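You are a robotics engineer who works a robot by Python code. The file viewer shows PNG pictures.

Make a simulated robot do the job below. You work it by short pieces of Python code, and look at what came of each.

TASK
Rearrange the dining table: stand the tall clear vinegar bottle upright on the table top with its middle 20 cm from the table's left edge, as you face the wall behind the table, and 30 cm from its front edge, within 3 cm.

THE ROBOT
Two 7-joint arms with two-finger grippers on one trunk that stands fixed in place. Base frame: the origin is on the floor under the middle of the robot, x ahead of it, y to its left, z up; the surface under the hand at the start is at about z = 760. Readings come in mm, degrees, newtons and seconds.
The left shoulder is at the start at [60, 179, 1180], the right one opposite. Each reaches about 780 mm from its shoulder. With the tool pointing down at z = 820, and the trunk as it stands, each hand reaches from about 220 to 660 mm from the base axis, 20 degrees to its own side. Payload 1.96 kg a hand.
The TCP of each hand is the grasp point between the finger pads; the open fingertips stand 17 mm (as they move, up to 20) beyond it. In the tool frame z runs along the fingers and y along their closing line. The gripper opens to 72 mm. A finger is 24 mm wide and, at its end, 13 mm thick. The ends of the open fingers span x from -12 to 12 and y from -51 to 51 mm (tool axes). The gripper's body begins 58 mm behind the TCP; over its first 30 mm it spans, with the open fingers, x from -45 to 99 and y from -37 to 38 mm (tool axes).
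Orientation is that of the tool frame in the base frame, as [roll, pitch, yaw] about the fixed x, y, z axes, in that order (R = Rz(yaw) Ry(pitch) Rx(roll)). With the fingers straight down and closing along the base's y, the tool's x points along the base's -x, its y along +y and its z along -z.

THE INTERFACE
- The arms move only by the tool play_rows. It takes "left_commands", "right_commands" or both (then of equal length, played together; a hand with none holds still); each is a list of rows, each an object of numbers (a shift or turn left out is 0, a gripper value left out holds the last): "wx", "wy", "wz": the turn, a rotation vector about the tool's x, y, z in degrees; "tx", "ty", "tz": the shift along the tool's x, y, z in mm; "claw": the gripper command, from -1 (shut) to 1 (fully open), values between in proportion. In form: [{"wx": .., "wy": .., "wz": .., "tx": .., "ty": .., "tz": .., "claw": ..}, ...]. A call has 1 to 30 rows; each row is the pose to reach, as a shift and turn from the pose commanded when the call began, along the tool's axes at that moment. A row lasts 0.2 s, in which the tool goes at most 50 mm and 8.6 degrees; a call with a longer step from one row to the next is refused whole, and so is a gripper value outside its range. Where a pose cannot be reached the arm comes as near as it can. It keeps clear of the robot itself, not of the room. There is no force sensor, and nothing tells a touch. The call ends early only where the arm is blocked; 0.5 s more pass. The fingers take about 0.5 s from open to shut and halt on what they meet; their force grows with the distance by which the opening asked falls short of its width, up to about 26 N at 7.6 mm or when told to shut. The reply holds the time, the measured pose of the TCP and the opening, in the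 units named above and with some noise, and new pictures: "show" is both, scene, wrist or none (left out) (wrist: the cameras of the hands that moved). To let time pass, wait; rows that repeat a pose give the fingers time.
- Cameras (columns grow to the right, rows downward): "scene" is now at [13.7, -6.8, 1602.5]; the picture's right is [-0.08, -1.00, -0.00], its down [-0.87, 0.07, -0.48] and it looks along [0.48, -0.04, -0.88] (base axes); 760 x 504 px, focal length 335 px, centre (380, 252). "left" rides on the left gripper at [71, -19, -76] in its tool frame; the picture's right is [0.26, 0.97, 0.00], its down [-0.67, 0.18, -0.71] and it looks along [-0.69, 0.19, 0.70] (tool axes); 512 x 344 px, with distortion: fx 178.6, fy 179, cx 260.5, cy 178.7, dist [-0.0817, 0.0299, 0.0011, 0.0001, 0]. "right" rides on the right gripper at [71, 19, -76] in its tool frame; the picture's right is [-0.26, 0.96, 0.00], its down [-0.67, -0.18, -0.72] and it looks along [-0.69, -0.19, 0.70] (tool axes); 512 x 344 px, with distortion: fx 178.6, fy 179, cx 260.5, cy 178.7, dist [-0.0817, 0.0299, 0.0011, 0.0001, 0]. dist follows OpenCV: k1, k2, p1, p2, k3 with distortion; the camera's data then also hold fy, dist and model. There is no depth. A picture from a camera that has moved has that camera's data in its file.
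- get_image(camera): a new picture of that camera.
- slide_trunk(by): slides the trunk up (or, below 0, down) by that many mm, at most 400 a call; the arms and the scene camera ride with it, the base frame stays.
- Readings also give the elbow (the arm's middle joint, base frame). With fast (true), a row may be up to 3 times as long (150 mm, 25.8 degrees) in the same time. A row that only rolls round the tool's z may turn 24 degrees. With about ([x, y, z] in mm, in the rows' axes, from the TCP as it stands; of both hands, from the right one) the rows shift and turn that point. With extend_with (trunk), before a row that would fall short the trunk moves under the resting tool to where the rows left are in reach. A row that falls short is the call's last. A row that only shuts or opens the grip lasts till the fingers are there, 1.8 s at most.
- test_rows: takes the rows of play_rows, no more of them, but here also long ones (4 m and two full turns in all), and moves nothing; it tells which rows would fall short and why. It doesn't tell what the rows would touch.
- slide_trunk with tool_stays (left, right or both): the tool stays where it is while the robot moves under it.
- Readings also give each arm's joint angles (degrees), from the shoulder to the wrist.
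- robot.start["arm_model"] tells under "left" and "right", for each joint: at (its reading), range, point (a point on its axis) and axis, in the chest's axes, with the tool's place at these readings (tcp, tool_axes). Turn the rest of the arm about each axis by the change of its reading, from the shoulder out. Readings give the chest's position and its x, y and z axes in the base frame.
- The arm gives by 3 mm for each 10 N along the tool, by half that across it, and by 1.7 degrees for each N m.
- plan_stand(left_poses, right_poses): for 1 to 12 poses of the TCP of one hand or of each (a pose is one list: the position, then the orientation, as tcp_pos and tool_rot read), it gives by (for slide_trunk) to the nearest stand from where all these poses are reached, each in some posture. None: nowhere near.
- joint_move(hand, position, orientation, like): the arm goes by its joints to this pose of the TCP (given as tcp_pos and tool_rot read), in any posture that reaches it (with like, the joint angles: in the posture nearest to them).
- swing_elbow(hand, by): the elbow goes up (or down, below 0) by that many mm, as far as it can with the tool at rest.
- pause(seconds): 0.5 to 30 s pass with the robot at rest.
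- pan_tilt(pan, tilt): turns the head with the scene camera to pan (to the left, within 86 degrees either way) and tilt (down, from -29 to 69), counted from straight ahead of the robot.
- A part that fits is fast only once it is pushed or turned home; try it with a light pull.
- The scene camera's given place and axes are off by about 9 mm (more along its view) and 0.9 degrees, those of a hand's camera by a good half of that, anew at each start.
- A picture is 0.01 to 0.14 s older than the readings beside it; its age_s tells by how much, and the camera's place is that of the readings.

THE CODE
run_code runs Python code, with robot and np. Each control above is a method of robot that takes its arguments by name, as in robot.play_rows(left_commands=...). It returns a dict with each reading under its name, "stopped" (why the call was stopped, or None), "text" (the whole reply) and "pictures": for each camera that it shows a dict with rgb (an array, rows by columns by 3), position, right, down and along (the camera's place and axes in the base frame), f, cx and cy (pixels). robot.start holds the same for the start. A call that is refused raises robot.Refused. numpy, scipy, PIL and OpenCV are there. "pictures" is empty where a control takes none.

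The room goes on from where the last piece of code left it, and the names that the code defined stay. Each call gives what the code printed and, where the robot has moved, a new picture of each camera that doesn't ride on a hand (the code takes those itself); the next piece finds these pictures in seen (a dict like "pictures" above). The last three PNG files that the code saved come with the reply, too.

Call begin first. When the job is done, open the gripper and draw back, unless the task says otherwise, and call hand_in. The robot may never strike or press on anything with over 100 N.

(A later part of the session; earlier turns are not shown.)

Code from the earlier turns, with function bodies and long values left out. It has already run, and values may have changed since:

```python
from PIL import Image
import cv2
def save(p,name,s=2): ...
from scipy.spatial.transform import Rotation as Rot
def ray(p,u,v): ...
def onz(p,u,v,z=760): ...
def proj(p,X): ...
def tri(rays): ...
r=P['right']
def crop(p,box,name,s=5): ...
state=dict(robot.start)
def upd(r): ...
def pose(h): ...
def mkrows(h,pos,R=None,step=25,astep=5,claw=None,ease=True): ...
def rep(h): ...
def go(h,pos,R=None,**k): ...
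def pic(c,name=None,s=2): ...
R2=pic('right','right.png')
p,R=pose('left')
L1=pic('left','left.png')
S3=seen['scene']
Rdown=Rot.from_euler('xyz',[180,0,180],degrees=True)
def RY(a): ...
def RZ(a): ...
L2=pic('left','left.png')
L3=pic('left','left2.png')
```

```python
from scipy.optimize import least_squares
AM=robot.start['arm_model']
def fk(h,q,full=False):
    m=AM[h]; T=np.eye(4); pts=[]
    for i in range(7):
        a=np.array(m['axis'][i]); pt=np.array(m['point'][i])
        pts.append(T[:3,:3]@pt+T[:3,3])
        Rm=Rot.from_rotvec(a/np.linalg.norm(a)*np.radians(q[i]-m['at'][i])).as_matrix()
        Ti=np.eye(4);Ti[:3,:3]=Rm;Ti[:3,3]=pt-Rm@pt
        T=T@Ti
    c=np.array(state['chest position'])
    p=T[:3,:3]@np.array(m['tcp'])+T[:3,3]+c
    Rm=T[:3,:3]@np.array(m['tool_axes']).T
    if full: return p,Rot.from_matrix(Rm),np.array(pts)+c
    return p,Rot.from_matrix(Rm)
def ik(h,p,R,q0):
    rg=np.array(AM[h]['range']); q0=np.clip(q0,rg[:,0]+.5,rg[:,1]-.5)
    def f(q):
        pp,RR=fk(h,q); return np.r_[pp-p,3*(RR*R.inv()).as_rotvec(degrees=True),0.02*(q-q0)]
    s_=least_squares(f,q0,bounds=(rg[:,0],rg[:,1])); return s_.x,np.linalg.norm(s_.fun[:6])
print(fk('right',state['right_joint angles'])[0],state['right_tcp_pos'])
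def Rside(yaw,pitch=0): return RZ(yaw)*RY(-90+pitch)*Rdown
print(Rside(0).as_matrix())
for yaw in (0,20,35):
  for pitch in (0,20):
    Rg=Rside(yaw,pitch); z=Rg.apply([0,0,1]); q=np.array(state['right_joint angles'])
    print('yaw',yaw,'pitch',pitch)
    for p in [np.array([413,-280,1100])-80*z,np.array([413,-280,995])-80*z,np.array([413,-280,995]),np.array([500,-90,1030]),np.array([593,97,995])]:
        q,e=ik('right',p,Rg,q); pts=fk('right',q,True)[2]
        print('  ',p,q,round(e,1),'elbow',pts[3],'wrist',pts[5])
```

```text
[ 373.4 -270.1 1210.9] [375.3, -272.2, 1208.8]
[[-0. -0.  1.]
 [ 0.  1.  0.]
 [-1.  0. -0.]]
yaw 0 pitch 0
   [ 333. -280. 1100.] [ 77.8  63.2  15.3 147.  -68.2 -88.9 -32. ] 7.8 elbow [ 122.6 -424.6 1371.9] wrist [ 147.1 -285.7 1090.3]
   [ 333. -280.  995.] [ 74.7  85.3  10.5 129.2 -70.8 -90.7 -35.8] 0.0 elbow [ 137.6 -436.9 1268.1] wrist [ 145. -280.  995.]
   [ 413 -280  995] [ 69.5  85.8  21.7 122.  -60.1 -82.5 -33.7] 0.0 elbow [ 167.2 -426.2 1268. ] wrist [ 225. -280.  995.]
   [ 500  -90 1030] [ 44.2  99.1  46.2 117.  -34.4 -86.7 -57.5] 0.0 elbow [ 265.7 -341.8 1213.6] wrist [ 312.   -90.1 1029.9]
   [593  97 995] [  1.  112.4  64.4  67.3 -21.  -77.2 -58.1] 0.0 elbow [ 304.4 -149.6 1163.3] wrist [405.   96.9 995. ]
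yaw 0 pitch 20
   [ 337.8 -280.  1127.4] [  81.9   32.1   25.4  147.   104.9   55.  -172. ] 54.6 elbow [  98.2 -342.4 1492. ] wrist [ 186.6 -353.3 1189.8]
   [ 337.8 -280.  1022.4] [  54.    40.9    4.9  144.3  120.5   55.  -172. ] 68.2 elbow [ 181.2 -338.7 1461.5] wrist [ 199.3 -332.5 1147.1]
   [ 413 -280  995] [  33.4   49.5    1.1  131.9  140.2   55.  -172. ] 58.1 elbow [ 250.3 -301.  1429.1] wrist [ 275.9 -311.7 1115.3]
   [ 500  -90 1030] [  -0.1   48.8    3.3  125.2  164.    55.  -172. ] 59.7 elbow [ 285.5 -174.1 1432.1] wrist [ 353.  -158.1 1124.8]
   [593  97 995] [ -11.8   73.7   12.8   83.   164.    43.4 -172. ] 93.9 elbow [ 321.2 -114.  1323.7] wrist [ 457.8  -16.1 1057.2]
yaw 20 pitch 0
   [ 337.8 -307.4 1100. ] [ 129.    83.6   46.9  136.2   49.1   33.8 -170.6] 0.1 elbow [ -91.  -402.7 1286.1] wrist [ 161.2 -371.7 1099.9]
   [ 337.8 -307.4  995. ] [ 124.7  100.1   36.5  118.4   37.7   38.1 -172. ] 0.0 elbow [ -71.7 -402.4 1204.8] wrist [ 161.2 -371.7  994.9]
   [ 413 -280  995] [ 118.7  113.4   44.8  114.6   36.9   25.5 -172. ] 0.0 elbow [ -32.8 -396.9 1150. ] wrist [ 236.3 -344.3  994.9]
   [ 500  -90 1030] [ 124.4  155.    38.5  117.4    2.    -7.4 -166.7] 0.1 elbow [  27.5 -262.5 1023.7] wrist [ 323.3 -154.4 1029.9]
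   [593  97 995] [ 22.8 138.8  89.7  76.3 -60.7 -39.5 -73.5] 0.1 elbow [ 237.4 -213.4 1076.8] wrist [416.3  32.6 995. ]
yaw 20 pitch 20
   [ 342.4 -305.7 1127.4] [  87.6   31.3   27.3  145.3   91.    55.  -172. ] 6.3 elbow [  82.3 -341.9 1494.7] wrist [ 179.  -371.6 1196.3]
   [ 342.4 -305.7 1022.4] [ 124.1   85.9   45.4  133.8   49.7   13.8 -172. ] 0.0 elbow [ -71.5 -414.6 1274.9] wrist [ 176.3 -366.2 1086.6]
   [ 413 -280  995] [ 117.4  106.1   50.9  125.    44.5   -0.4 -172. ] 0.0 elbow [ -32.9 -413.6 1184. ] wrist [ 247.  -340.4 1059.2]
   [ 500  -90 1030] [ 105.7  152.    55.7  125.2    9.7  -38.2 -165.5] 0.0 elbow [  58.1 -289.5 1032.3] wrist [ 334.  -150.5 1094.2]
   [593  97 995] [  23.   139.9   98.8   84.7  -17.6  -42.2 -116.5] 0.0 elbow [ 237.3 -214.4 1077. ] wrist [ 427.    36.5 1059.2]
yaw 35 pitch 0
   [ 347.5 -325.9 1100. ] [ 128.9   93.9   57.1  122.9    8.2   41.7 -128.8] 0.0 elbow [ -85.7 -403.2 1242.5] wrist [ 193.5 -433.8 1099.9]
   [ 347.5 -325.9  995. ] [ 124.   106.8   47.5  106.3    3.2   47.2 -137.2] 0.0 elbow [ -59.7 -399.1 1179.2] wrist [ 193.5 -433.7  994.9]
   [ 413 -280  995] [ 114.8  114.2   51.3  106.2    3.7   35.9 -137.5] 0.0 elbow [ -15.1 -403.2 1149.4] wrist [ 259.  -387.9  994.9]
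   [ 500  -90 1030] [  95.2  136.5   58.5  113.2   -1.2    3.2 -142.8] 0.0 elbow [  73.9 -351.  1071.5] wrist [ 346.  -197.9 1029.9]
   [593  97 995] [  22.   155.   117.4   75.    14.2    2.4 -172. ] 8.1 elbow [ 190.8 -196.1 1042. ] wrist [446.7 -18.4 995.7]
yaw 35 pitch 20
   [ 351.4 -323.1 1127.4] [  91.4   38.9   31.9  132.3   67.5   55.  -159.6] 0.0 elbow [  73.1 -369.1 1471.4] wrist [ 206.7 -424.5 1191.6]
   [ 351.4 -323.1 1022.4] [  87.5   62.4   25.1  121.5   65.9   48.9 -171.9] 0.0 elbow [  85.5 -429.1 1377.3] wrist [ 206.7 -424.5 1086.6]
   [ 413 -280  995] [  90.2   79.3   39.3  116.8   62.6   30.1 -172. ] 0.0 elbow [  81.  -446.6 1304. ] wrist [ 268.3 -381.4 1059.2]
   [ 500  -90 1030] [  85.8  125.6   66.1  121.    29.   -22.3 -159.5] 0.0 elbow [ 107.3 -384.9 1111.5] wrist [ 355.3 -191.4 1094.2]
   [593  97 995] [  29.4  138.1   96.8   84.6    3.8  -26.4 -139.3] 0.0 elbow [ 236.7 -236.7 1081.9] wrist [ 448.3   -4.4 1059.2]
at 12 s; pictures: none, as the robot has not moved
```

```python
Rg=Rside(20,0); zg=Rg.apply([0,0,1])
pA=np.array([413,-280,1130])-100*zg+[0,-20,0]
rows=mkrows('right',pA,Rg,step=25,astep=6)
print(len(rows))
t=robot.test_rows(right_commands=rows); print(t['text'])
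q=np.array(state['right_joint angles']); p0,R0=pose('right')
for d in rows[::2]+[rows[-1]]:
    pp=p0+R0.apply([d['tx'],d['ty'],d['tz']]); RR=R0*Rot.from_rotvec([d['wx'],d['wy'],d['wz']],degrees=True)
    q,e=ik('right',pp,RR,q); pts=fk('right',q,True)[2]; print(pp,q,round(e,1),pts[3],pts[5])
for p in [np.array([413,-280,995])-90*zg,np.array([413,-280,995]),np.array([413,-280,1035]),np.array([500,-90,1035]),np.array([593,97,1035]),np.array([593,97,995])]:
    q,e=ik('right',p,Rg,q); pts=fk('right',q,True)[2]
    print('  ',p,q,round(e,1),'elbow',pts[3],'wrist',pts[5])
```

```text
23
right hand would fall short: row 11, 12, 13, 14, 15, 16, 17, 18, 19, 20, 21, 22, 23 (row 11: joint 4 at its end (1 is at the shoulder); short by 6.0 mm and 5.0 degrees; another posture of the arm reaches the last pose; with extend_with the robot looks for a place from which the rows are in reach)
[ 375.  -272.5 1208.4] [ 16.6   3.4  -0.5 121.6   0.3  54.2 -17.4] 0.0 [ 107.8 -191.  1547.3] [ 372.1 -272.5 1396.3]
[ 372.7 -275.1 1205.1] [ 17.5   1.5  -1.2 124.7   2.8  49.9 -21.1] 0.0 [  98.8 -189.4 1548.8] [ 357.8 -277.3 1392.5]
[ 368.5 -279.7 1199.2] [ 18.9  -1.6  -3.1 130.    8.7  42.4 -29.8] 0.0 [  84.4 -186.7 1550.7] [ 332.2 -286.2 1383.6]
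[ 362.8 -285.9 1191.3] [ 19.5  -4.5  -7.4 136.6  21.7  33.7 -47.1] 0.0 [  70.  -184.7 1551.6] [ 298.8 -298.8 1367.6]
[ 356.2 -293.3 1182. ] [ 19.   -5.6 -15.  143.3  47.4  28.4 -79.4] 0.0 [  62.9 -186.9 1551.7] [ 261.8 -314.2 1343.3]
[ 349.  -301.2 1172. ] [  21.2   -1.6  -21.9  147.    76.3   35.1 -116.9] 4.4 [  77.7 -197.1 1550.6] [ 230.  -335.9 1312.3]
[ 341.7 -309.2 1161.7] [  22.     9.3  -30.8  147.    91.1   53.7 -141.4] 11.5 [ 120.7 -220.  1541.5] [ 203.  -363.2 1273.2]
[ 334.7 -316.9 1152. ] [  86.3   21.    25.9  147.    91.    55.  -160.4] 7.8 [  82.6 -300.7 1520.8] [ 175.1 -375.3 1229.1]
[ 328.5 -323.7 1143.3] [ 109.3   38.4   41.1  145.9   84.1   51.1 -172. ] 0.1 [  18.8 -361.2 1475.2] [ 155.5 -378.9 1191.9]
[ 323.5 -329.2 1136.3] [ 121.7   56.2   46.7  141.7   69.4   45.5 -172. ] 0.0 [ -43.8 -391.5 1410.2] [ 146.9 -389.4 1159.5]
[ 320.2 -332.9 1131.7] [ 122.9   62.7   44.8  138.4   63.3   48.2 -172. ] 0.0 [ -56.1 -400.5 1381.6] [ 143.3 -396.1 1137.8]
[ 319.  -334.2 1130. ] [ 123.    64.8   44.1  137.1   61.4   49.5 -172. ] 0.0 [ -59.  -403.1 1372.1] [ 142.4 -398.5 1129.9]
[ 319.  -334.2 1130. ] [ 123.1   64.9   44.2  137.1   61.3   49.4 -171.9] 0.0 [ -59.3 -403.  1371.9] [ 142.4 -398.5 1129.9]
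   [ 328.4 -310.8  995. ] [ 125.2   98.5   35.5  118.5   37.8   39.9 -172. ] 0.0 elbow [ -75.1 -402.6 1211.7] wrist [ 151.8 -375.1  994.9]
   [ 413 -280  995] [ 118.7  113.4   44.8  114.6   36.9   25.5 -172. ] 0.0 elbow [ -32.8 -396.9 1150. ] wrist [ 236.3 -344.3  994.9]
   [ 413 -280 1035] [ 121.   109.9   48.2  121.9   38.5   20.8 -170.6] 0.0 elbow [ -44.6 -400.4 1166. ] wrist [ 236.3 -344.3 1034.9]
   [ 500  -90 1035] [ 124.3  155.    38.9  118.3    3.1   -8.3 -167.6] 0.1 elbow [  27.7 -262.7 1023.7] wrist [ 323.3 -154.4 1034.9]
   [ 593   97 1035] [ 25.2 142.   95.5  84.  -53.8 -36.8 -87.9] 0.1 elbow [ 227.5 -217.2 1069.3] wrist [ 416.3   32.6 1035. ]
   [593  97 995] [ 22.5 142.9  94.6  76.3 -63.7 -36.3 -76.2] 0.0 elbow [ 225.8 -207.8 1066.4] wrist [416.4  32.7 995. ]
at 12 s; pictures: scene
```

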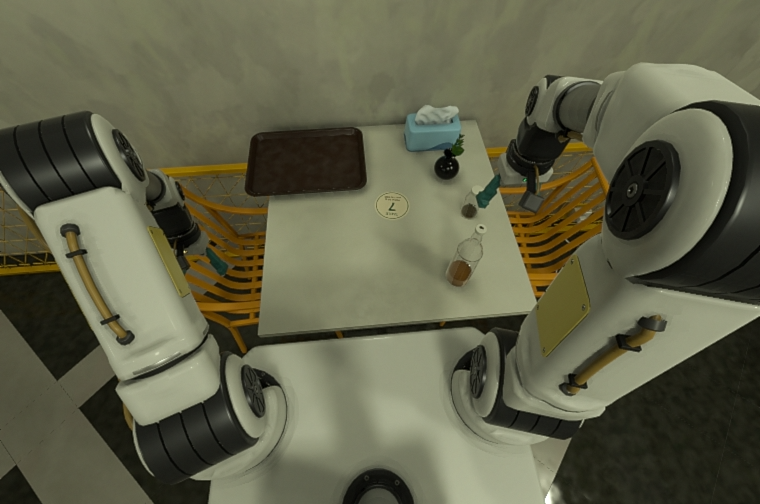

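```python
def simpath(h,wps,q=None,n=12,verbose=True):
    q=np.array(state[h+'_joint angles']) if q is None else q
    p0,R0=pose(h)
    for p1,R1 in wps:
        p1=np.array(p1,float); w=(R0.inv()*R1).as_rotvec(); em=0
        for i in range(1,n+1):
            a=i/n; q,e=ik(h,p0+a*(p1-p0),R0*Rot.from_rotvec(a*w),q); em=max(em,e)
        pts=fk(h,q,True)[2]
        print('  ',p1,q,'err',round(em,1),'elbow',pts[3],'wrist',pts[5]); p0,R0=p1,R1
for yaw in (0,10,20):
    Rg=Rside(yaw,0); zg=Rg.apply([0,0,1]); B=np.array([413,-280,995.])
    print(yaw)
    simpath('right',[([540,-330,1230],Rside(0,0)),(B-80*zg+[0,-30,190],Rg),(B-80*zg,Rg),(B,Rg),(B+[0,0,40],Rg),([593,97,1035],Rside(20)),([593,97,995],Rside(20))])
```

```text
0
   [ 540. -330. 1230.] [  52.6   29.8   25.8  123.8  143.1   55.  -172. ] err 15.1 elbow [ 169.2 -295.1 1498.9] wrist [ 354.7 -337.5 1247.9]
   [ 333. -310. 1185.] [ 129.    55.1   56.5  147.    80.    45.5 -172. ] err 46.5 elbow [ -64.2 -375.  1418.3] wrist [ 151.7 -373.2 1188.9]
   [ 333. -280.  995.] [ 129.   104.7   35.   120.5   39.8   34.  -172. ] err 55.3 elbow [ -84.3 -386.2 1183.8] wrist [ 160.2 -346.5  989.2]
   [ 413. -280.  995.] [ 129.   124.1   44.6  115.6   31.4   16.9 -172. ] err 52.9 elbow [ -52.9 -354.6 1107.9] wrist [ 238.6 -326.9  991.7]
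   [ 413. -280. 1035.] [ 129.   120.3   48.4  122.6   34.9   12.  -172. ] err 40.2 elbow [ -59.1 -364.7 1123.5] wrist [ 240.6 -330.2 1032.8]
   [ 593.   97. 1035.] [ 24.5 145.1  99.1  84.  -55.1 -34.6 -90.5] err 38.8 elbow [ 218.9 -211.3 1061.7] wrist [ 416.4   32.7 1034.9]
   [593.  97. 995.] [ 21.8 146.4  99.2  76.3 -66.2 -33.5 -78.5] err 0.0 elbow [ 215.8 -201.9 1058.2] wrist [416.4  32.7 994.9]
10
   [ 540. -330. 1230.] [  52.6   29.8   25.8  123.8  143.1   55.  -172. ] err 15.1 elbow [ 169.2 -295.1 1498.9] wrist [ 354.7 -337.5 1247.9]
   [ 334.2 -323.9 1185. ] [ 129.    53.7   56.7  146.9   78.    46.4 -172. ] err 25.6 elbow [ -61.9 -372.3 1424.1] wrist [ 151.  -375.6 1191.9]
   [ 334.2 -293.9  995. ] [ 129.   103.4   35.8  120.3   37.3   34.5 -172. ] err 24.6 elbow [ -85.4 -388.1 1189.8] wrist [ 158.3 -355.1  992.9]
   [ 413. -280.  995.] [ 129.   122.2   43.7  117.    30.1   17.7 -172. ] err 22.7 elbow [ -56.6 -358.5 1114.6] wrist [ 232.6 -325.2  994.2]
   [ 413. -280. 1035.] [ 129.   118.2   47.3  123.9   34.2   13.4 -172. ] err 12.8 elbow [ -62.9 -368.7 1131.5] wrist [ 234.1 -328.3 1034.3]
   [ 593.   97. 1035.] [ 24.3 145.9 100.1  84.  -55.3 -34.  -91.2] err 13.7 elbow [ 216.8 -209.8 1059.9] wrist [ 416.4   32.7 1034.9]
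   [593.  97. 995.] [ 21.5 147.1 100.2  76.3 -66.7 -33.  -78.9] err 0.0 elbow [ 213.7 -200.5 1056.6] wrist [416.4  32.7 994.9]
20
   [ 540. -330. 1230.] [  52.6   29.8   25.8  123.8  143.1   55.  -172. ] err 15.1 elbow [ 169.2 -295.1 1498.9] wrist [ 354.7 -337.5 1247.9]
   [ 337.8 -337.4 1185. ] [ 126.3   56.8   55.8  140.6   67.5   48.1 -165.5] err 18.0 elbow [ -57.4 -383.9 1411. ] wrist [ 161.2 -401.7 1184.9]
   [ 337.8 -307.4  995. ] [ 124.7  100.1   36.5  118.4   37.7   38.2 -172. ] err 0.0 elbow [ -71.7 -402.4 1204.8] wrist [ 161.2 -371.7  994.9]
   [ 413. -280.  995.] [ 118.7  113.4   44.8  114.6   36.9   25.5 -172. ] err 0.0 elbow [ -32.8 -396.9 1150. ] wrist [ 236.3 -344.3  994.9]
   [ 413. -280. 1035.] [ 121.   110.    48.2  121.9   38.4   20.8 -170.5] err 0.0 elbow [ -44.6 -400.3 1165.9] wrist [ 236.3 -344.3 1034.9]
   [ 593.   97. 1035.] [ 24.1 146.4 100.7  84.  -55.5 -33.7 -91.7] err 0.1 elbow [ 215.3 -208.7 1058.7] wrist [ 416.4   32.7 1034.9]
   [593.  97. 995.] [ 21.4 147.6 100.9  76.3 -67.1 -32.6 -79.2] err 0.0 elbow [ 212.3 -199.6 1055.6] wrist [416.4  32.7 994.9]
at 12 s; pictures: none, as the robot has not moved
```

```python
for yaw in (0,10,20):
    Rg=Rside(yaw,0); zg=Rg.apply([0,0,1]); B=np.array([413,-280,995.])
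    print(yaw)
    simpath('right',[([400,-280,1200],RZ(-16.5)*Rdown),([560,-327,1230],Rside(-16.5,0)),([450,-380,1170],Rside(-10,0)),(B-80*zg+[0,-40,140],Rg),(B-80*zg,Rg),(B,Rg),(B+[0,0,40],Rg),([593,97,1035],Rside(20)),([593,97,995],Rside(20))],n=20)
```

```text
0
   [ 400. -280. 1200.] [ 15.6   9.8  -1.5 115.4   0.3  54.8  -0.7] err 0.0 elbow [ 136.4 -198.6 1540. ] wrist [ 400. -280. 1388.]
   [ 560. -327. 1230.] [ 21.8  30.3   5.2 123.7  -0.9 -63.9  -2.2] err 0.0 elbow [ 214.9 -235.  1495.7] wrist [ 379.7 -273.6 1230. ]
   [ 450. -380. 1170.] [ 34.4  37.   -5.2 135.3 -28.7 -84.5   6.5] err 0.0 elbow [ 214.6 -286.2 1474.9] wrist [ 264.9 -347.4 1170. ]
   [ 333. -320. 1135.] [  43.9   49.   -12.4  147.   -56.3 -108.    -7.3] err 10.2 elbow [ 217.4 -338.1 1431.8] wrist [ 147.8 -330.2 1124.7]
   [ 333. -280.  995.] [  45.4   83.2   -2.4  129.2  -51.2 -113.5  -23.1] err 7.8 elbow [ 249.9 -371.2 1277.7] wrist [ 145. -280.  995.]
   [ 413. -280.  995.] [  42.9   79.     6.5  122.   -42.3 -101.4  -18.7] err 0.0 elbow [ 261.6 -358.2 1297.9] wrist [ 225. -280.  995.]
   [ 413. -280. 1035.] [  43.6   70.3    7.4  129.7  -41.5 -100.3  -18.3] err 0.0 elbow [ 255.3 -356.3 1339.1] wrist [ 225. -280. 1035.]
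   [ 593.   97. 1035.] [  1.6  87.   39.8  84.  -15.6 -68.4 -35.4] err 0.0 elbow [ 331.4 -161.8 1267.8] wrist [ 416.3   32.7 1035. ]
   [593.  97. 995.] [ -1.1  93.7  37.8  76.3 -18.4 -68.3 -32.7] err 0.0 elbow [ 327.2 -150.3 1235.4] wrist [416.3  32.7 995. ]
10
   [ 400. -280. 1200.] [ 15.6   9.8  -1.5 115.4   0.3  54.8  -0.7] err 0.0 elbow [ 136.4 -198.6 1540. ] wrist [ 400. -280. 1388.]
   [ 560. -327. 1230.] [ 21.8  30.3   5.2 123.7  -0.9 -63.9  -2.2] err 0.0 elbow [ 214.9 -235.  1495.7] wrist [ 379.7 -273.6 1230. ]
   [ 450. -380. 1170.] [ 34.4  37.   -5.2 135.3 -28.7 -84.5   6.5] err 0.0 elbow [ 214.6 -286.2 1474.9] wrist [ 264.9 -347.4 1170. ]
   [ 334.2 -333.9 1135. ] [  41.4   47.   -19.5  142.7  -66.1 -106.    -1.4] err 0.0 elbow [ 216.8 -330.1 1440.5] wrist [ 149.1 -366.5 1135. ]
   [ 334.2 -293.9  995. ] [  43.1   80.9   -9.   124.7  -59.7 -111.2  -16.7] err 0.0 elbow [ 254.7 -366.2 1289.1] wrist [ 149.1 -326.6  995. ]
   [ 413. -280.  995.] [  39.2   77.4    0.   118.9  -50.3 -100.5  -12.5] err 0.0 elbow [ 270.  -347.5 1305.2] wrist [ 227.9 -312.7  995. ]
   [ 413. -280. 1035.] [ 39.2  68.6   0.1 126.4 -50.1 -99.7 -11.5] err 0.0 elbow [ 264.4 -343.2 1346.4] wrist [ 227.9 -312.7 1035. ]
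   [ 593.   97. 1035.] [ -1.   85.   36.4  84.  -13.2 -69.1 -32.4] err 0.0 elbow [ 330.9 -151.3 1276. ] wrist [ 416.3   32.7 1035. ]
   [593.  97. 995.] [ -3.5  92.   34.5  76.3 -15.7 -69.  -30.1] err 0.0 elbow [ 327.1 -140.7 1242.4] wrist [416.3  32.7 995. ]
20
   [ 400. -280. 1200.] [ 15.6   9.8  -1.5 115.4   0.3  54.8  -0.7] err 0.0 elbow [ 136.4 -198.6 1540. ] wrist [ 400. -280. 1388.]
   [ 560. -327. 1230.] [ 21.8  30.3   5.2 123.7  -0.9 -63.9  -2.2] err 0.0 elbow [ 214.9 -235.  1495.7] wrist [ 379.7 -273.6 1230. ]
   [ 450. -380. 1170.] [ 34.4  37.   -5.2 135.3 -28.7 -84.5   6.5] err 0.0 elbow [ 214.6 -286.2 1474.9] wrist [ 264.9 -347.4 1170. ]
   [ 337.8 -347.4 1135. ] [  42.7   48.2  -21.6  134.   -77.  -105.5    3.5] err 0.0 elbow [ 214.7 -336.5 1436.2] wrist [ 161.2 -411.7 1135. ]
   [ 337.8 -307.4  995. ] [  44.7   79.1  -12.   118.4  -70.6 -107.1  -11.9] err 0.0 elbow [ 247.7 -372.5 1297.9] wrist [ 161.2 -371.7  995. ]
   [ 413. -280.  995.] [ 39.5  76.8  -3.  114.6 -61.1 -98.1  -8.4] err 0.0 elbow [ 267.6 -349.9 1308.4] wrist [ 236.3 -344.3  995. ]
   [ 413. -280. 1035.] [ 39.2  68.1  -3.4 122.  -61.2 -97.5  -7.2] err 0.0 elbow [ 262.5 -344.5 1348.9] wrist [ 236.3 -344.3 1035. ]
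   [ 593.   97. 1035.] [ -1.1  84.9  36.2  84.  -13.  -69.1 -32.2] err 0.0 elbow [ 330.8 -150.7 1276.4] wrist [ 416.3   32.7 1035. ]
   [593.  97. 995.] [ -3.6  91.9  34.3  76.3 -15.5 -69.1 -29.9] err 0.0 elbow [ 327.1 -140.1 1242.8] wrist [416.3  32.7 995. ]
at 12 s; pictures: none, as the robot has not moved
```

```python
def safe_go(h,pos,R=None,**k):
    rows=mkrows(h,pos,R,**k)
    t=robot.test_rows(**{h+'_commands':rows})
    if 'fall short' in t['text'] and 'would fall short' in t['text']:
        print(t['text']); raise SystemError('test failed')
    r=upd(robot.play_rows(**{h+'_commands':rows})); rep(h)
    if r['stopped']: raise SystemError(r['stopped'])
    return r
Rg=Rside(20,0); zg=Rg.apply([0,0,1])
safe_go('right',[400,-280,1195],RZ(-16.5)*Rdown)
safe_go('right',[560,-327,1240],Rside(-16.5,0),astep=6)
safe_go('right',[450,-385,1200],Rside(-10,0))
```

```text
right [ 398.9 -279.9 1196.5] [-179.7   -0.2  163.4] w 72.2 q [ 15.4   9.4  -1.4 116.2   0.   54.5  -0.2] elbow [ 133.4 -199.5 1541.2] stop None chest [   2.     1.4 1279.2]
right [ 560.4 -327.1 1240.4] [77.8 89.6 61.7] w 72.2 q [ 30.8  28.5  14.6 124.9  -2.  -62.6  -5.7] elbow [ 199.5 -252.8 1499.8] stop None chest [   2.3    1.3 1279.1]
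right [ 448.7 -382.8 1200.1] [-60.7  89.9 -71. ] w 72.2 q [ 44.2  29.3   3.5 138.1 -31.6 -78.5   5. ] elbow [ 176.  -291.1 1498.5] stop None chest [   2.    -0.8 1280.3]
at 20 s; pictures: scene
```

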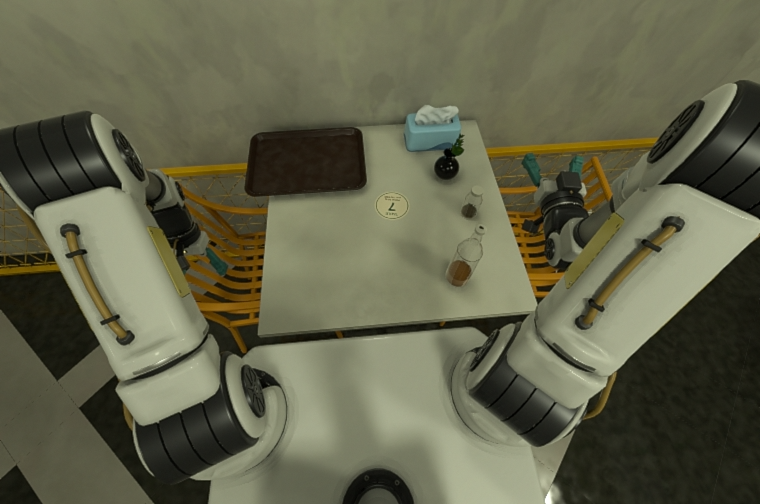

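```python
B=np.array([413,-280,995.])
safe_go('right',B-95*zg+[0,-45,140],Rg)
safe_go('right',B-95*zg,Rg)
R3=pic('right','right.png')
```

```text
right [ 325.1 -361.7 1134.1] [ 167.3   89.8 -172.8] w 72.2 q [ 55.2  46.  -14.1 133.2 -84.5 -99.8   2.5] elbow [ 176.8 -362.5 1442.2] stop None chest [   1.7   -1.1 1280.3]
right [ 321.  -312.5  994.1] [-3.  89.8 16.8] w 72.2 q [  55.8   78.1   -7.3  119.2  -79.7 -100.8  -15.5] elbow [ 209.7 -404.  1300.7] stop None chest [   1.7   -1.1 1280.2]
at 25 s; pictures: scene, right.png
```

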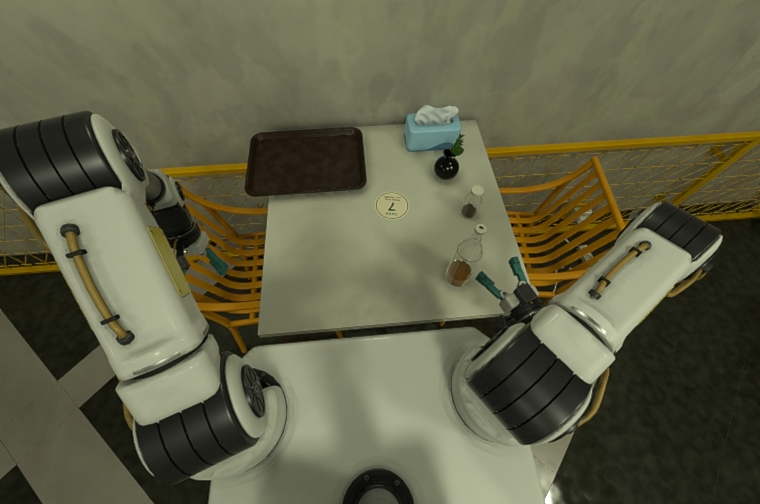

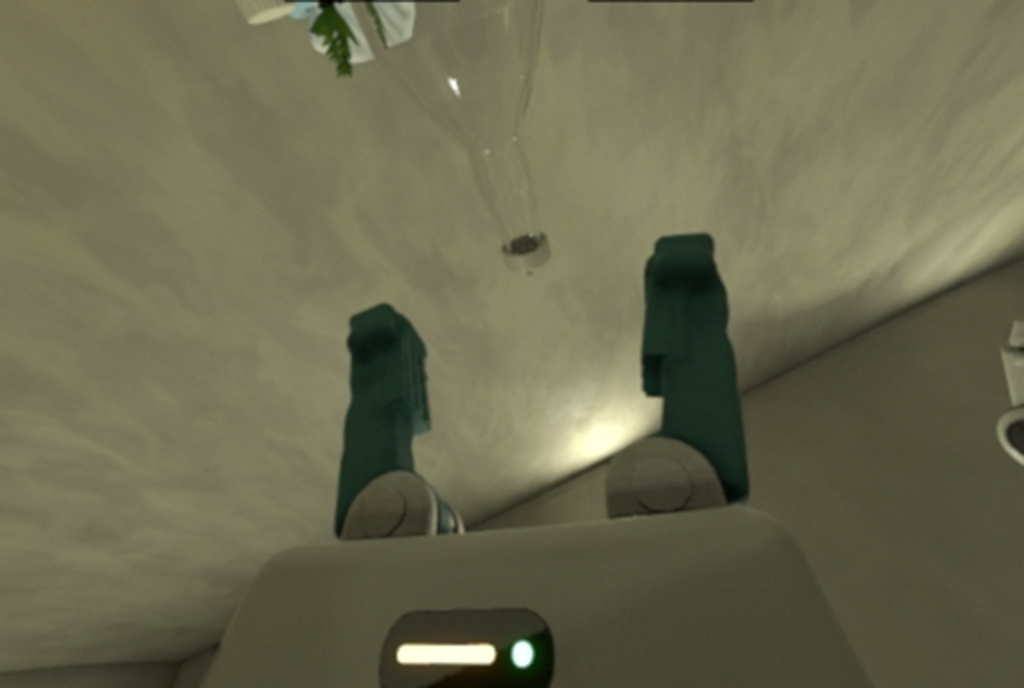

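```python
def cropov(p,box,name,s=5,pts=None,gain=True):
    a=np.asarray(p['rgb']).astype(np.float32)[box[1]:box[3],box[0]:box[2]]
    if gain:
        lo,hi=np.percentile(a,0.5),np.percentile(a,99.8); a=np.clip((a-lo)/(hi-lo),0,1)*255
    a=cv2.resize(a.astype(np.uint8),None,fx=s,fy=s,interpolation=cv2.INTER_CUBIC)
    if pts is not None:
        for u,v in proj(p,pts):
            cv2.circle(a,(int((u-box[0])*s),int((v-box[1])*s)),1,(255,0,0),-1)
    Image.fromarray(a).save(name)
cropov(R3,(170,0,310,160),'c1.png',7)
# cap centre: top face in r,R2 ; bottom ring in R3
def closest_z(p,u,v,xy):
    o,d=ray(p,u,v); t=((np.array(xy)-o[:2])@d[:2])/(d[:2]@d[:2]); X=o+t*d; return X
for xy in [(411,-279.5),(415,-280)]:
    for n,(u,v) in dict(capbot=(525,246),capbotL=(501,252),capbotR=(549,240),neckL=(470,153),neckR=(517,140),shL=(372,55),shR=(540,30),tip=(530,273)).items():
        print(n,closest_z(R3,u/2,v/2,xy))
```

```text
capbot [ 411.7 -282.5 1013.8]
capbotL [ 413.3 -295.2 1012.4]
capbotR [ 408.2 -270.3 1014.2]
neckL [ 413.2 -293.8  963.6]
neckR [ 409.3 -273.4  964.9]
shL [ 411.9 -315.5  922.2]
shR [ 402.1 -257.1  932.1]
tip [ 412.  -284.  1030.1]
capbot [ 415.4 -281.7 1015.8]
capbotL [ 417.1 -294.6 1014.4]
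capbotR [ 411.7 -269.2 1016.2]
neckL [ 417.  -293.2  964.5]
neckR [ 412.9 -272.4  965.8]
shL [ 415.8 -315.4  922.2]
shR [ 405.4 -255.8  932.2]
tip [ 415.7 -283.2 1032.5]
at 25 s; pictures: c1.png
```

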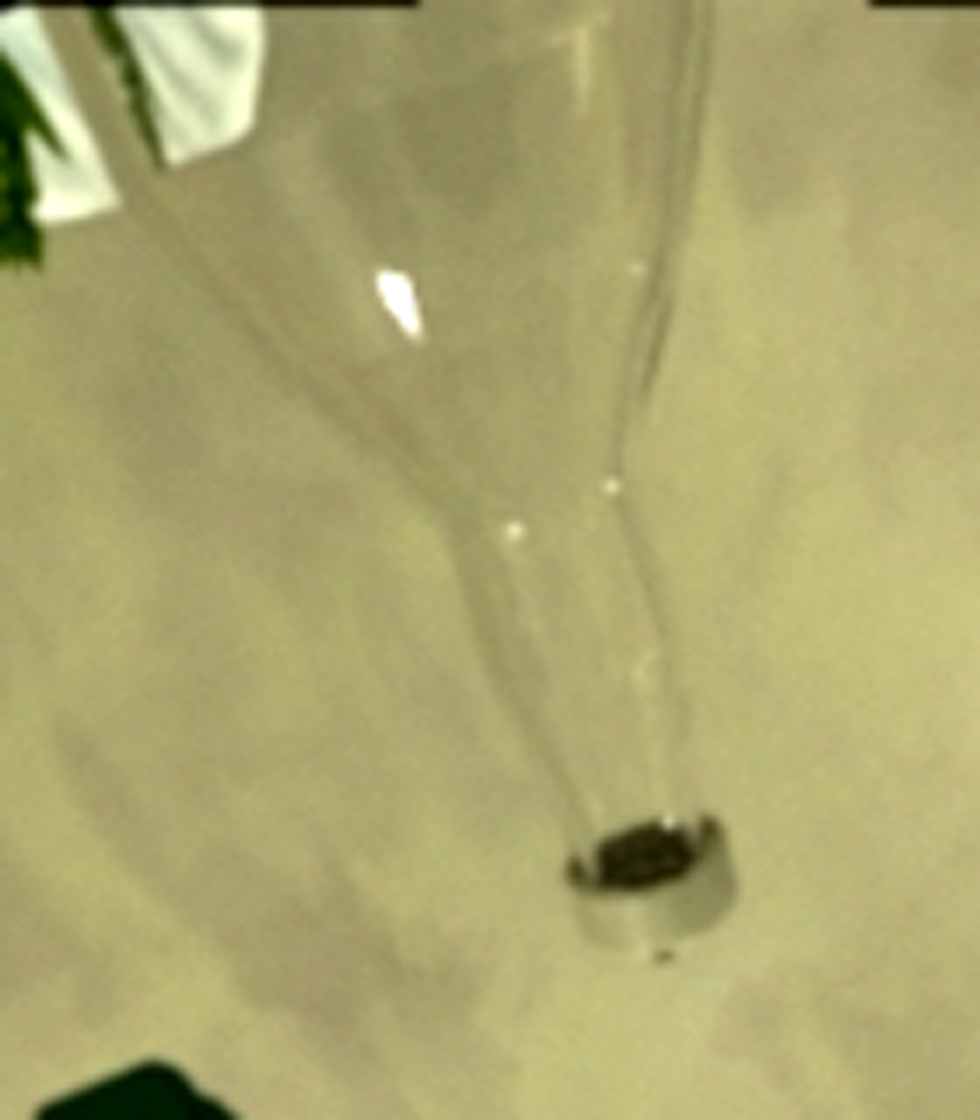

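```python
B=np.array([413,-282,994.])
safe_go('right',B-42*zg,Rg,step=15)
R4=pic('right','right.png')
cropov(R4,(190,60,330,220),'c1.png',7)
```

```text
right [ 376.2 -293.9  995. ] [-177.7   90.  -157.3] w 72.2 q [ 51.4  76.8  -0.8 117.4 -72.7 -95.3 -13.4] elbow [ 226.2 -389.1 1310.7] stop None chest [   2.    -0.9 1280.2]
at 26 s; pictures: scene, right.png, c1.png
```

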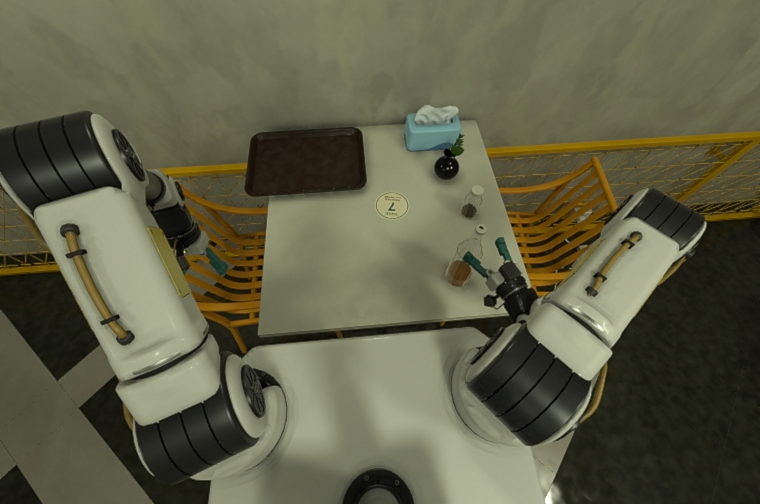

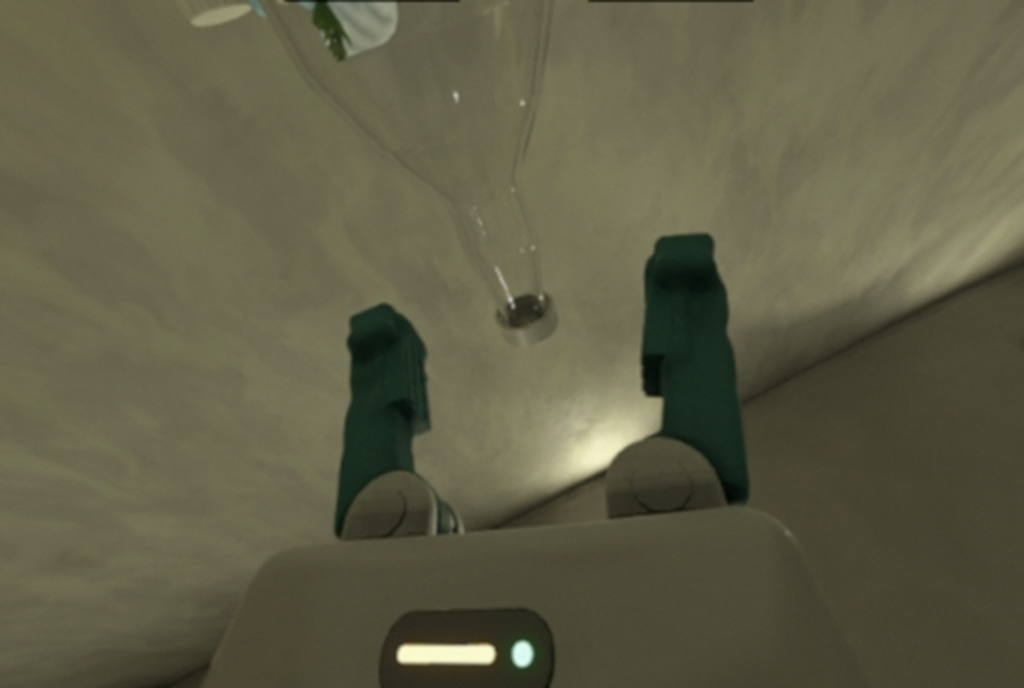

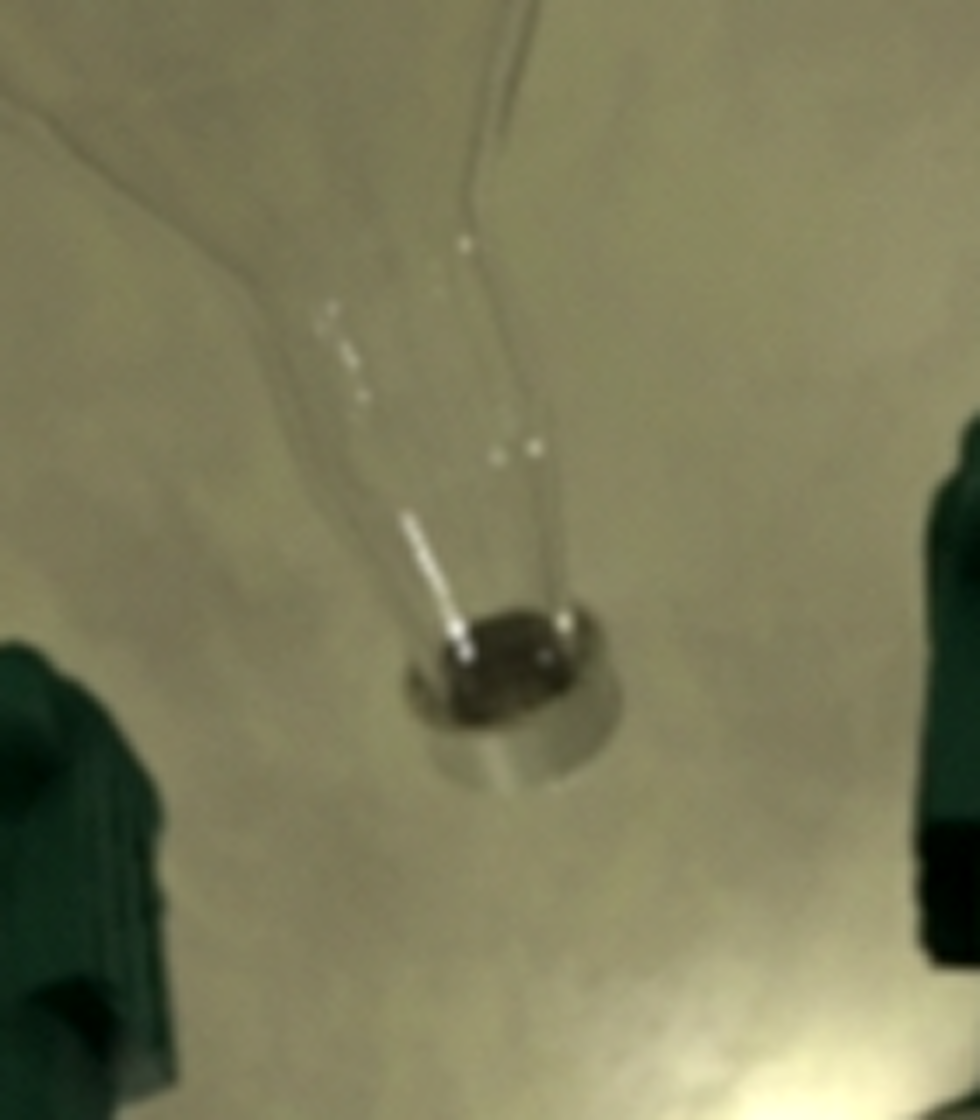

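```python
X,e=tri([ray(R3,261.9,121.1),ray(R4,262.1,154.0)]); print(X,e)
p,R=pose('right'); print('in tool',R.inv().apply(X-p))
# with the top views (cap top ~13 mm above)
def res(x):
    out=[]
    for pp,uv,dz in [(R3,(261.9,121.1),0),(R4,(262.1,154.0),0),(r,(264.2,204.5),x[3]),(R2,(263.8,150.4),x[3])]:
        out+=list(proj(pp,x[:3]+[0,0,dz])[0]-uv)
    return out
s_=least_squares(res,np.r_[X,13]); print(s_.x,s_.fun)
pts=[p+R.apply([x,y,z]) for x in(-12,12) for y in(-51,-36,36,51) for z in (17,)]+[p+R.apply([12,y,z]) for y in(-36,36) for z in np.arange(-17,17,3)]+[p]
cropov(R4,(150,60,400,260),'c1.png',5,pts=np.array(pts))
```

```text
[ 415.4 -281.4 1013.6] [0.32064080733708206, 0.3206408073369216]
in tool [-18.6  -2.   41.1]
[ 415.7 -281.  1013.9   17.4] [ 0.6 -0.1  0.1 -0.1  0.1 -0.5 -0.8  0.9]
at 26 s; pictures: c1.png
```

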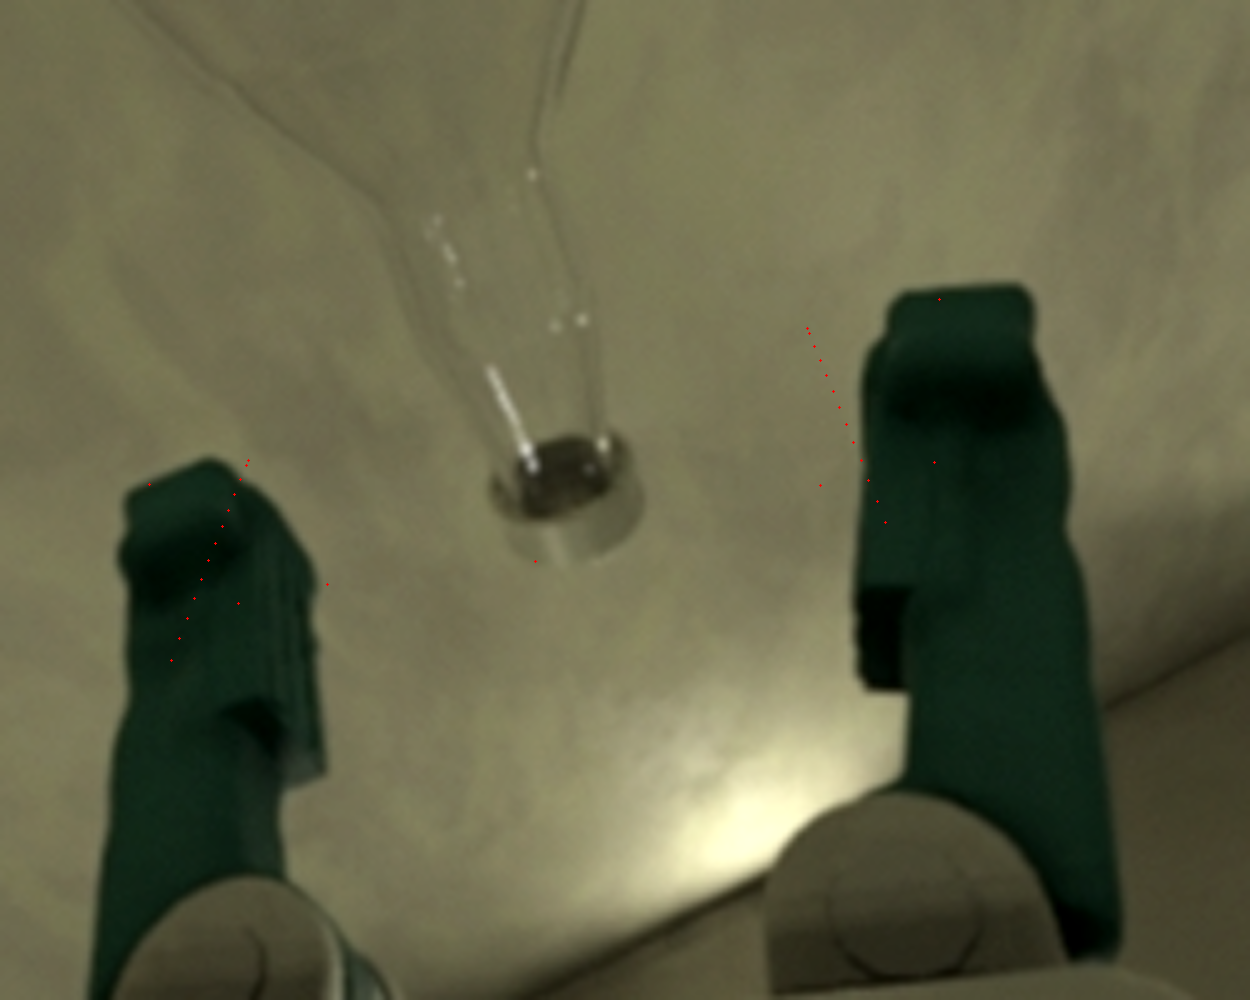

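```python
def sym(pp,a,b,h='right'):
    p,R=pose(h)
    def f(x): return np.r_[proj(pp,p+R.apply([x[0],-x[1],x[2]]))[0]-a,proj(pp,p+R.apply([x[0],x[1],x[2]]))[0]-b]
    s_=least_squares(f,[12,45,15]); return s_.x,s_.fun
c=lambda u,v:(150+u/5,60+v/5)
print(sym(R4,c(125,495),c(1030,287)))
print(sym(R4,c(218,458),c(890,295)))
print(sym(R4,c(272,697),c(857,587)))
print(sym(R4,c(325,772),c(862,688)))
```

```text
(array([ 2.2, 67.2, 31.3]), array([ 0.1,  0.2, -0. , -0.2]))
(array([ 4.6, 49.5, 32.3]), array([-0.1, -0.4,  0.1,  0.3]))
(array([-4.5, 34.9, -9.3]), array([-0.1, -0.5,  0.1,  0.4]))
(array([-19.7,  34.7, -11.1]), array([ 0. ,  0.2, -0. , -0.2]))
at 26 s; pictures: none, as the robot has not moved
```

```python
B=np.array([416,-282.3,994.])
safe_go('right',B,Rg,step=10)
upd(robot.play_rows(right_commands=[{'claw':0.2}]*3)); rep('right')
R5=pic('right','right.png')
cropov(R5,(170,90,370,270),'c1.png',6)
```

```text
right [ 415.1 -282.6  993.3] [-106.5   89.6  -86.6] w 72.2 q [ 48.6  76.9   3.6 114.3 -67.5 -91.1 -12.1] elbow [ 240.5 -379.9 1306.5] stop None chest [   2.1   -0.8 1280.2]
right [ 415.1 -282.8  993.4] [-118.    89.7  -98.1] w 42.8 q [ 48.6  76.9   3.5 114.4 -67.5 -91.  -12. ] elbow [ 240.8 -380.7 1306.8] stop None chest [   2.1   -0.9 1280.2]
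at 29 s; pictures: scene, right.png, c1.png
```

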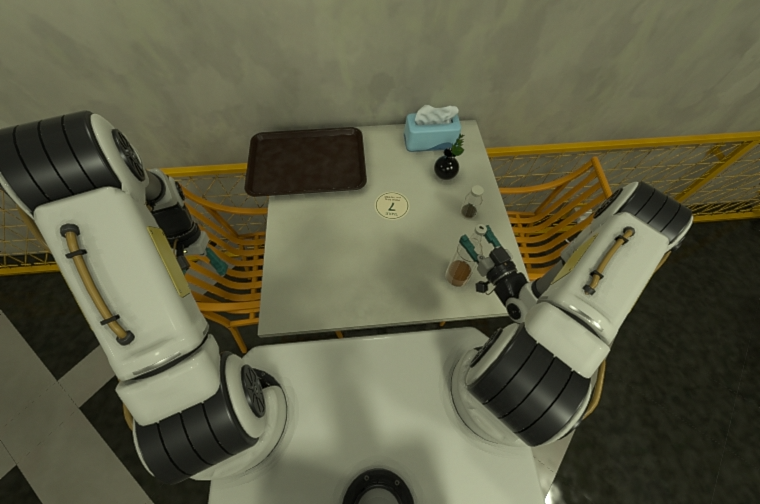

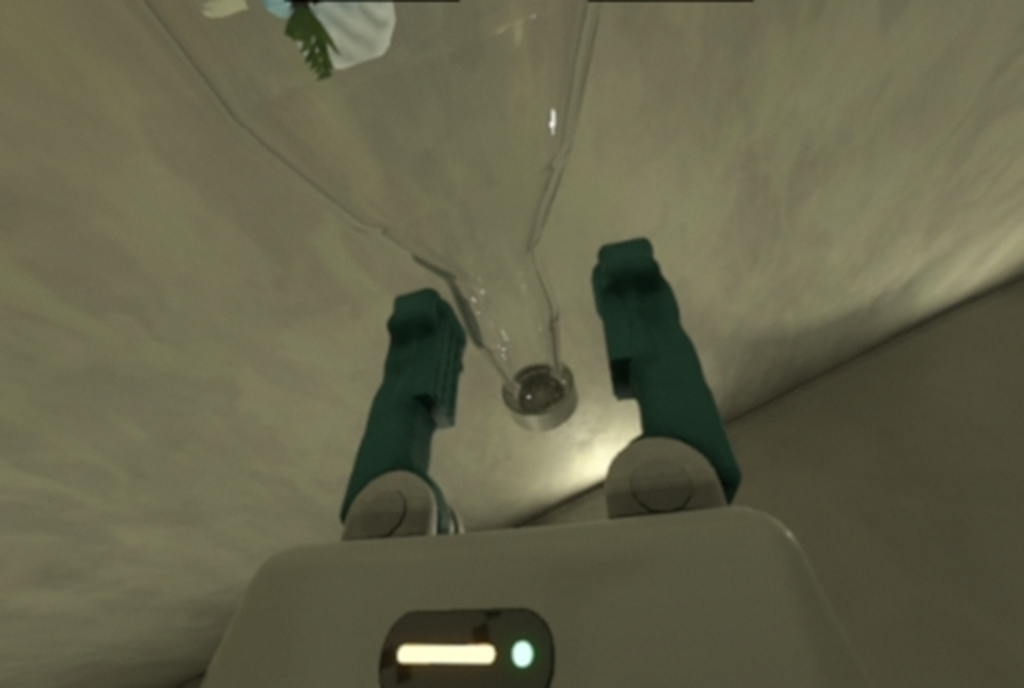

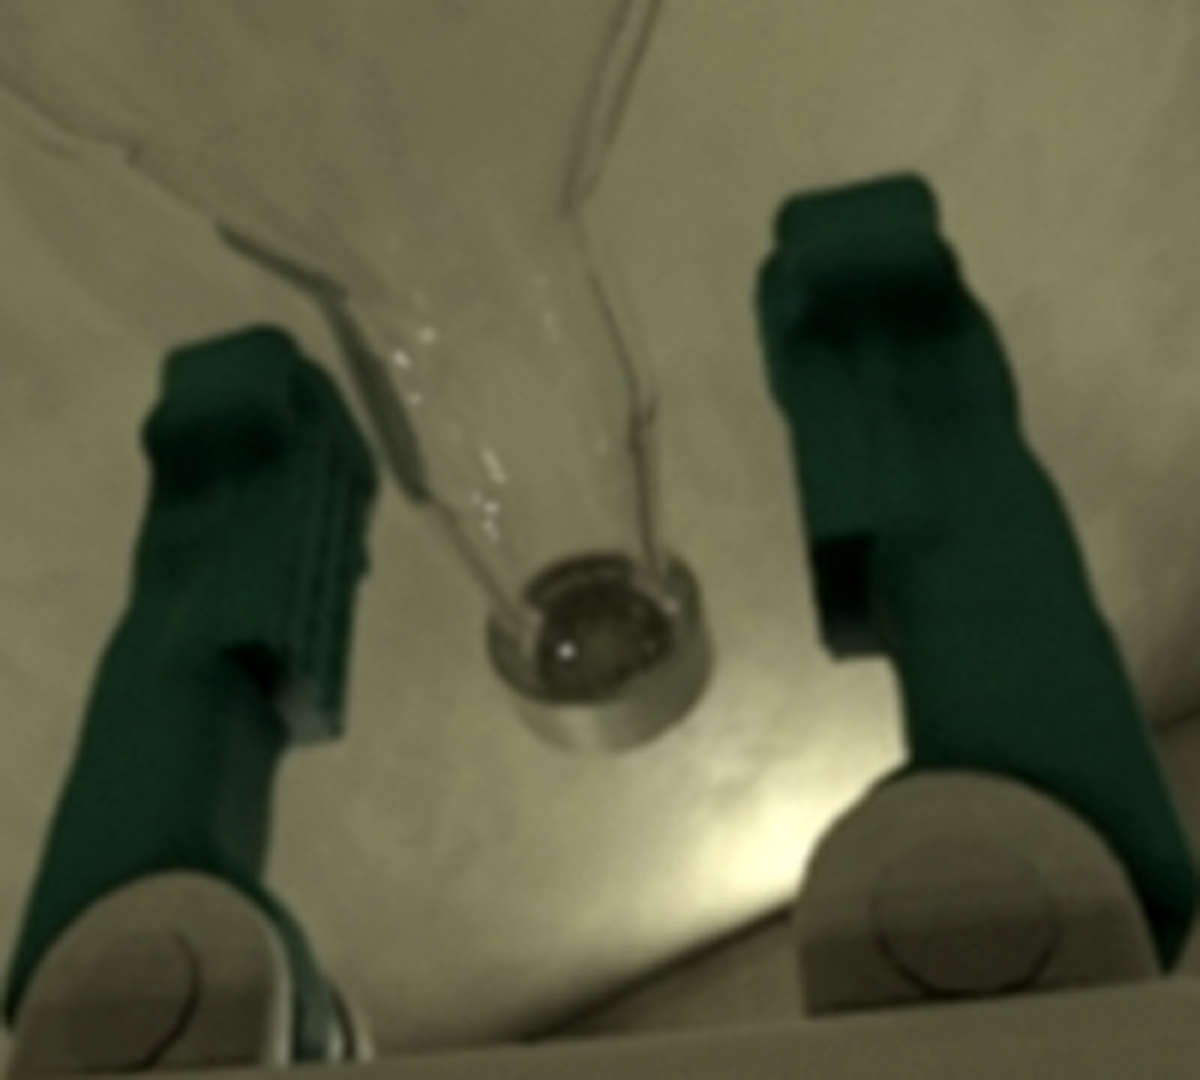

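```python
c=lambda u,v:(170+u/6,90+v/6)
p,R=pose('right')
X,e=tri([ray(R3,261.9,121.1),ray(R4,262.1,154.0),ray(R5,*c(595,628))]); print(X,e,R.inv().apply(X-p))
for n,uv in dict(bl=(420,495),br=(650,410),wl=(325,300),wr=(570,210),cl=(488,640),cr=(700,600)).items():
    Y=closest_z(R5,*c(*uv),X[:2]); print(n,Y,R.inv().apply(Y-p))
print(sym(R5,c(165,355),c(925,178)),sym(R5,c(280,328),c(778,205)),sym(R5,c(272,645),c(812,538)),sym(R5,c(340,735),c(830,655)))
```

```text
[ 413.5 -282.2 1012.4] [0.12384559551183746, 0.7363303297987, 0.7275102716159729] [-19.    1.1  -1.4]
bl [ 413.1 -293.9  984.6] [ 8.9 -9.7 -5.6]
br [ 410.6 -271.6  984.5] [ 8.8 12.1 -0.4]
wl [ 413.1 -294.   962.8] [30.6 -9.7 -5.7]
wr [ 411.4 -273.7  963.2] [30.1  9.9 -0.3]
cl [ 413.1 -294.  1006.2] [-12.8  -9.9  -5.8]
cr [ 410.5 -271.4 1011.9] [-18.6  12.2  -0.5]
(array([11.2, 43.1, 24.6]), array([ 0.1,  0.3, -0.1, -0.2])) (array([11.9, 28. , 24. ]), array([-0.1, -0.4,  0.1,  0.3])) (array([  6.3,  23.5, -17.7]), array([-0.1, -0.8,  0.1,  0.7])) (array([ -9.6,  23.8, -17.2]), array([-0. , -0.1,  0. ,  0.1]))
at 29 s; pictures: none, as the robot has not moved
```

```python
upd(robot.play_rows(right_commands=[{'tx':3,'ty':0.3},{'tx':6,'ty':0.6}])); rep('right')
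upd(robot.play_rows(right_commands=[{'claw':c_} for c_ in (0,-0.15,-0.25,-0.35,-0.45,-0.55,-0.7,-1,-1,-1)])); rep('right')
R6=pic('right','right.png'); G0=pose('right')
cropov(R6,(170,90,370,270),'c1.png',6)
S6=pic('scene'); cropov(S6,(420,190,540,310),'c2.png',8)
```

```text
right [ 415.4 -283.3  987.3] [-111.5   89.7  -91.5] w 42.8 q [ 48.5  78.1   3.6 113.3 -67.4 -91.1 -12.2] elbow [ 241.1 -381.3 1299.5] stop None chest [   2.1   -0.9 1280.2]
right [ 415.8 -283.5  987.6] [-98.4  89.7 -78.6] w 20.1 q [ 48.4  78.1   3.6 113.2 -67.4 -91.1 -12.1] elbow [ 241.1 -381.3 1299.5] stop None chest [   1.9   -0.9 1280.3]
at 33 s; pictures: scene, right.png, c1.png, c2.png
```

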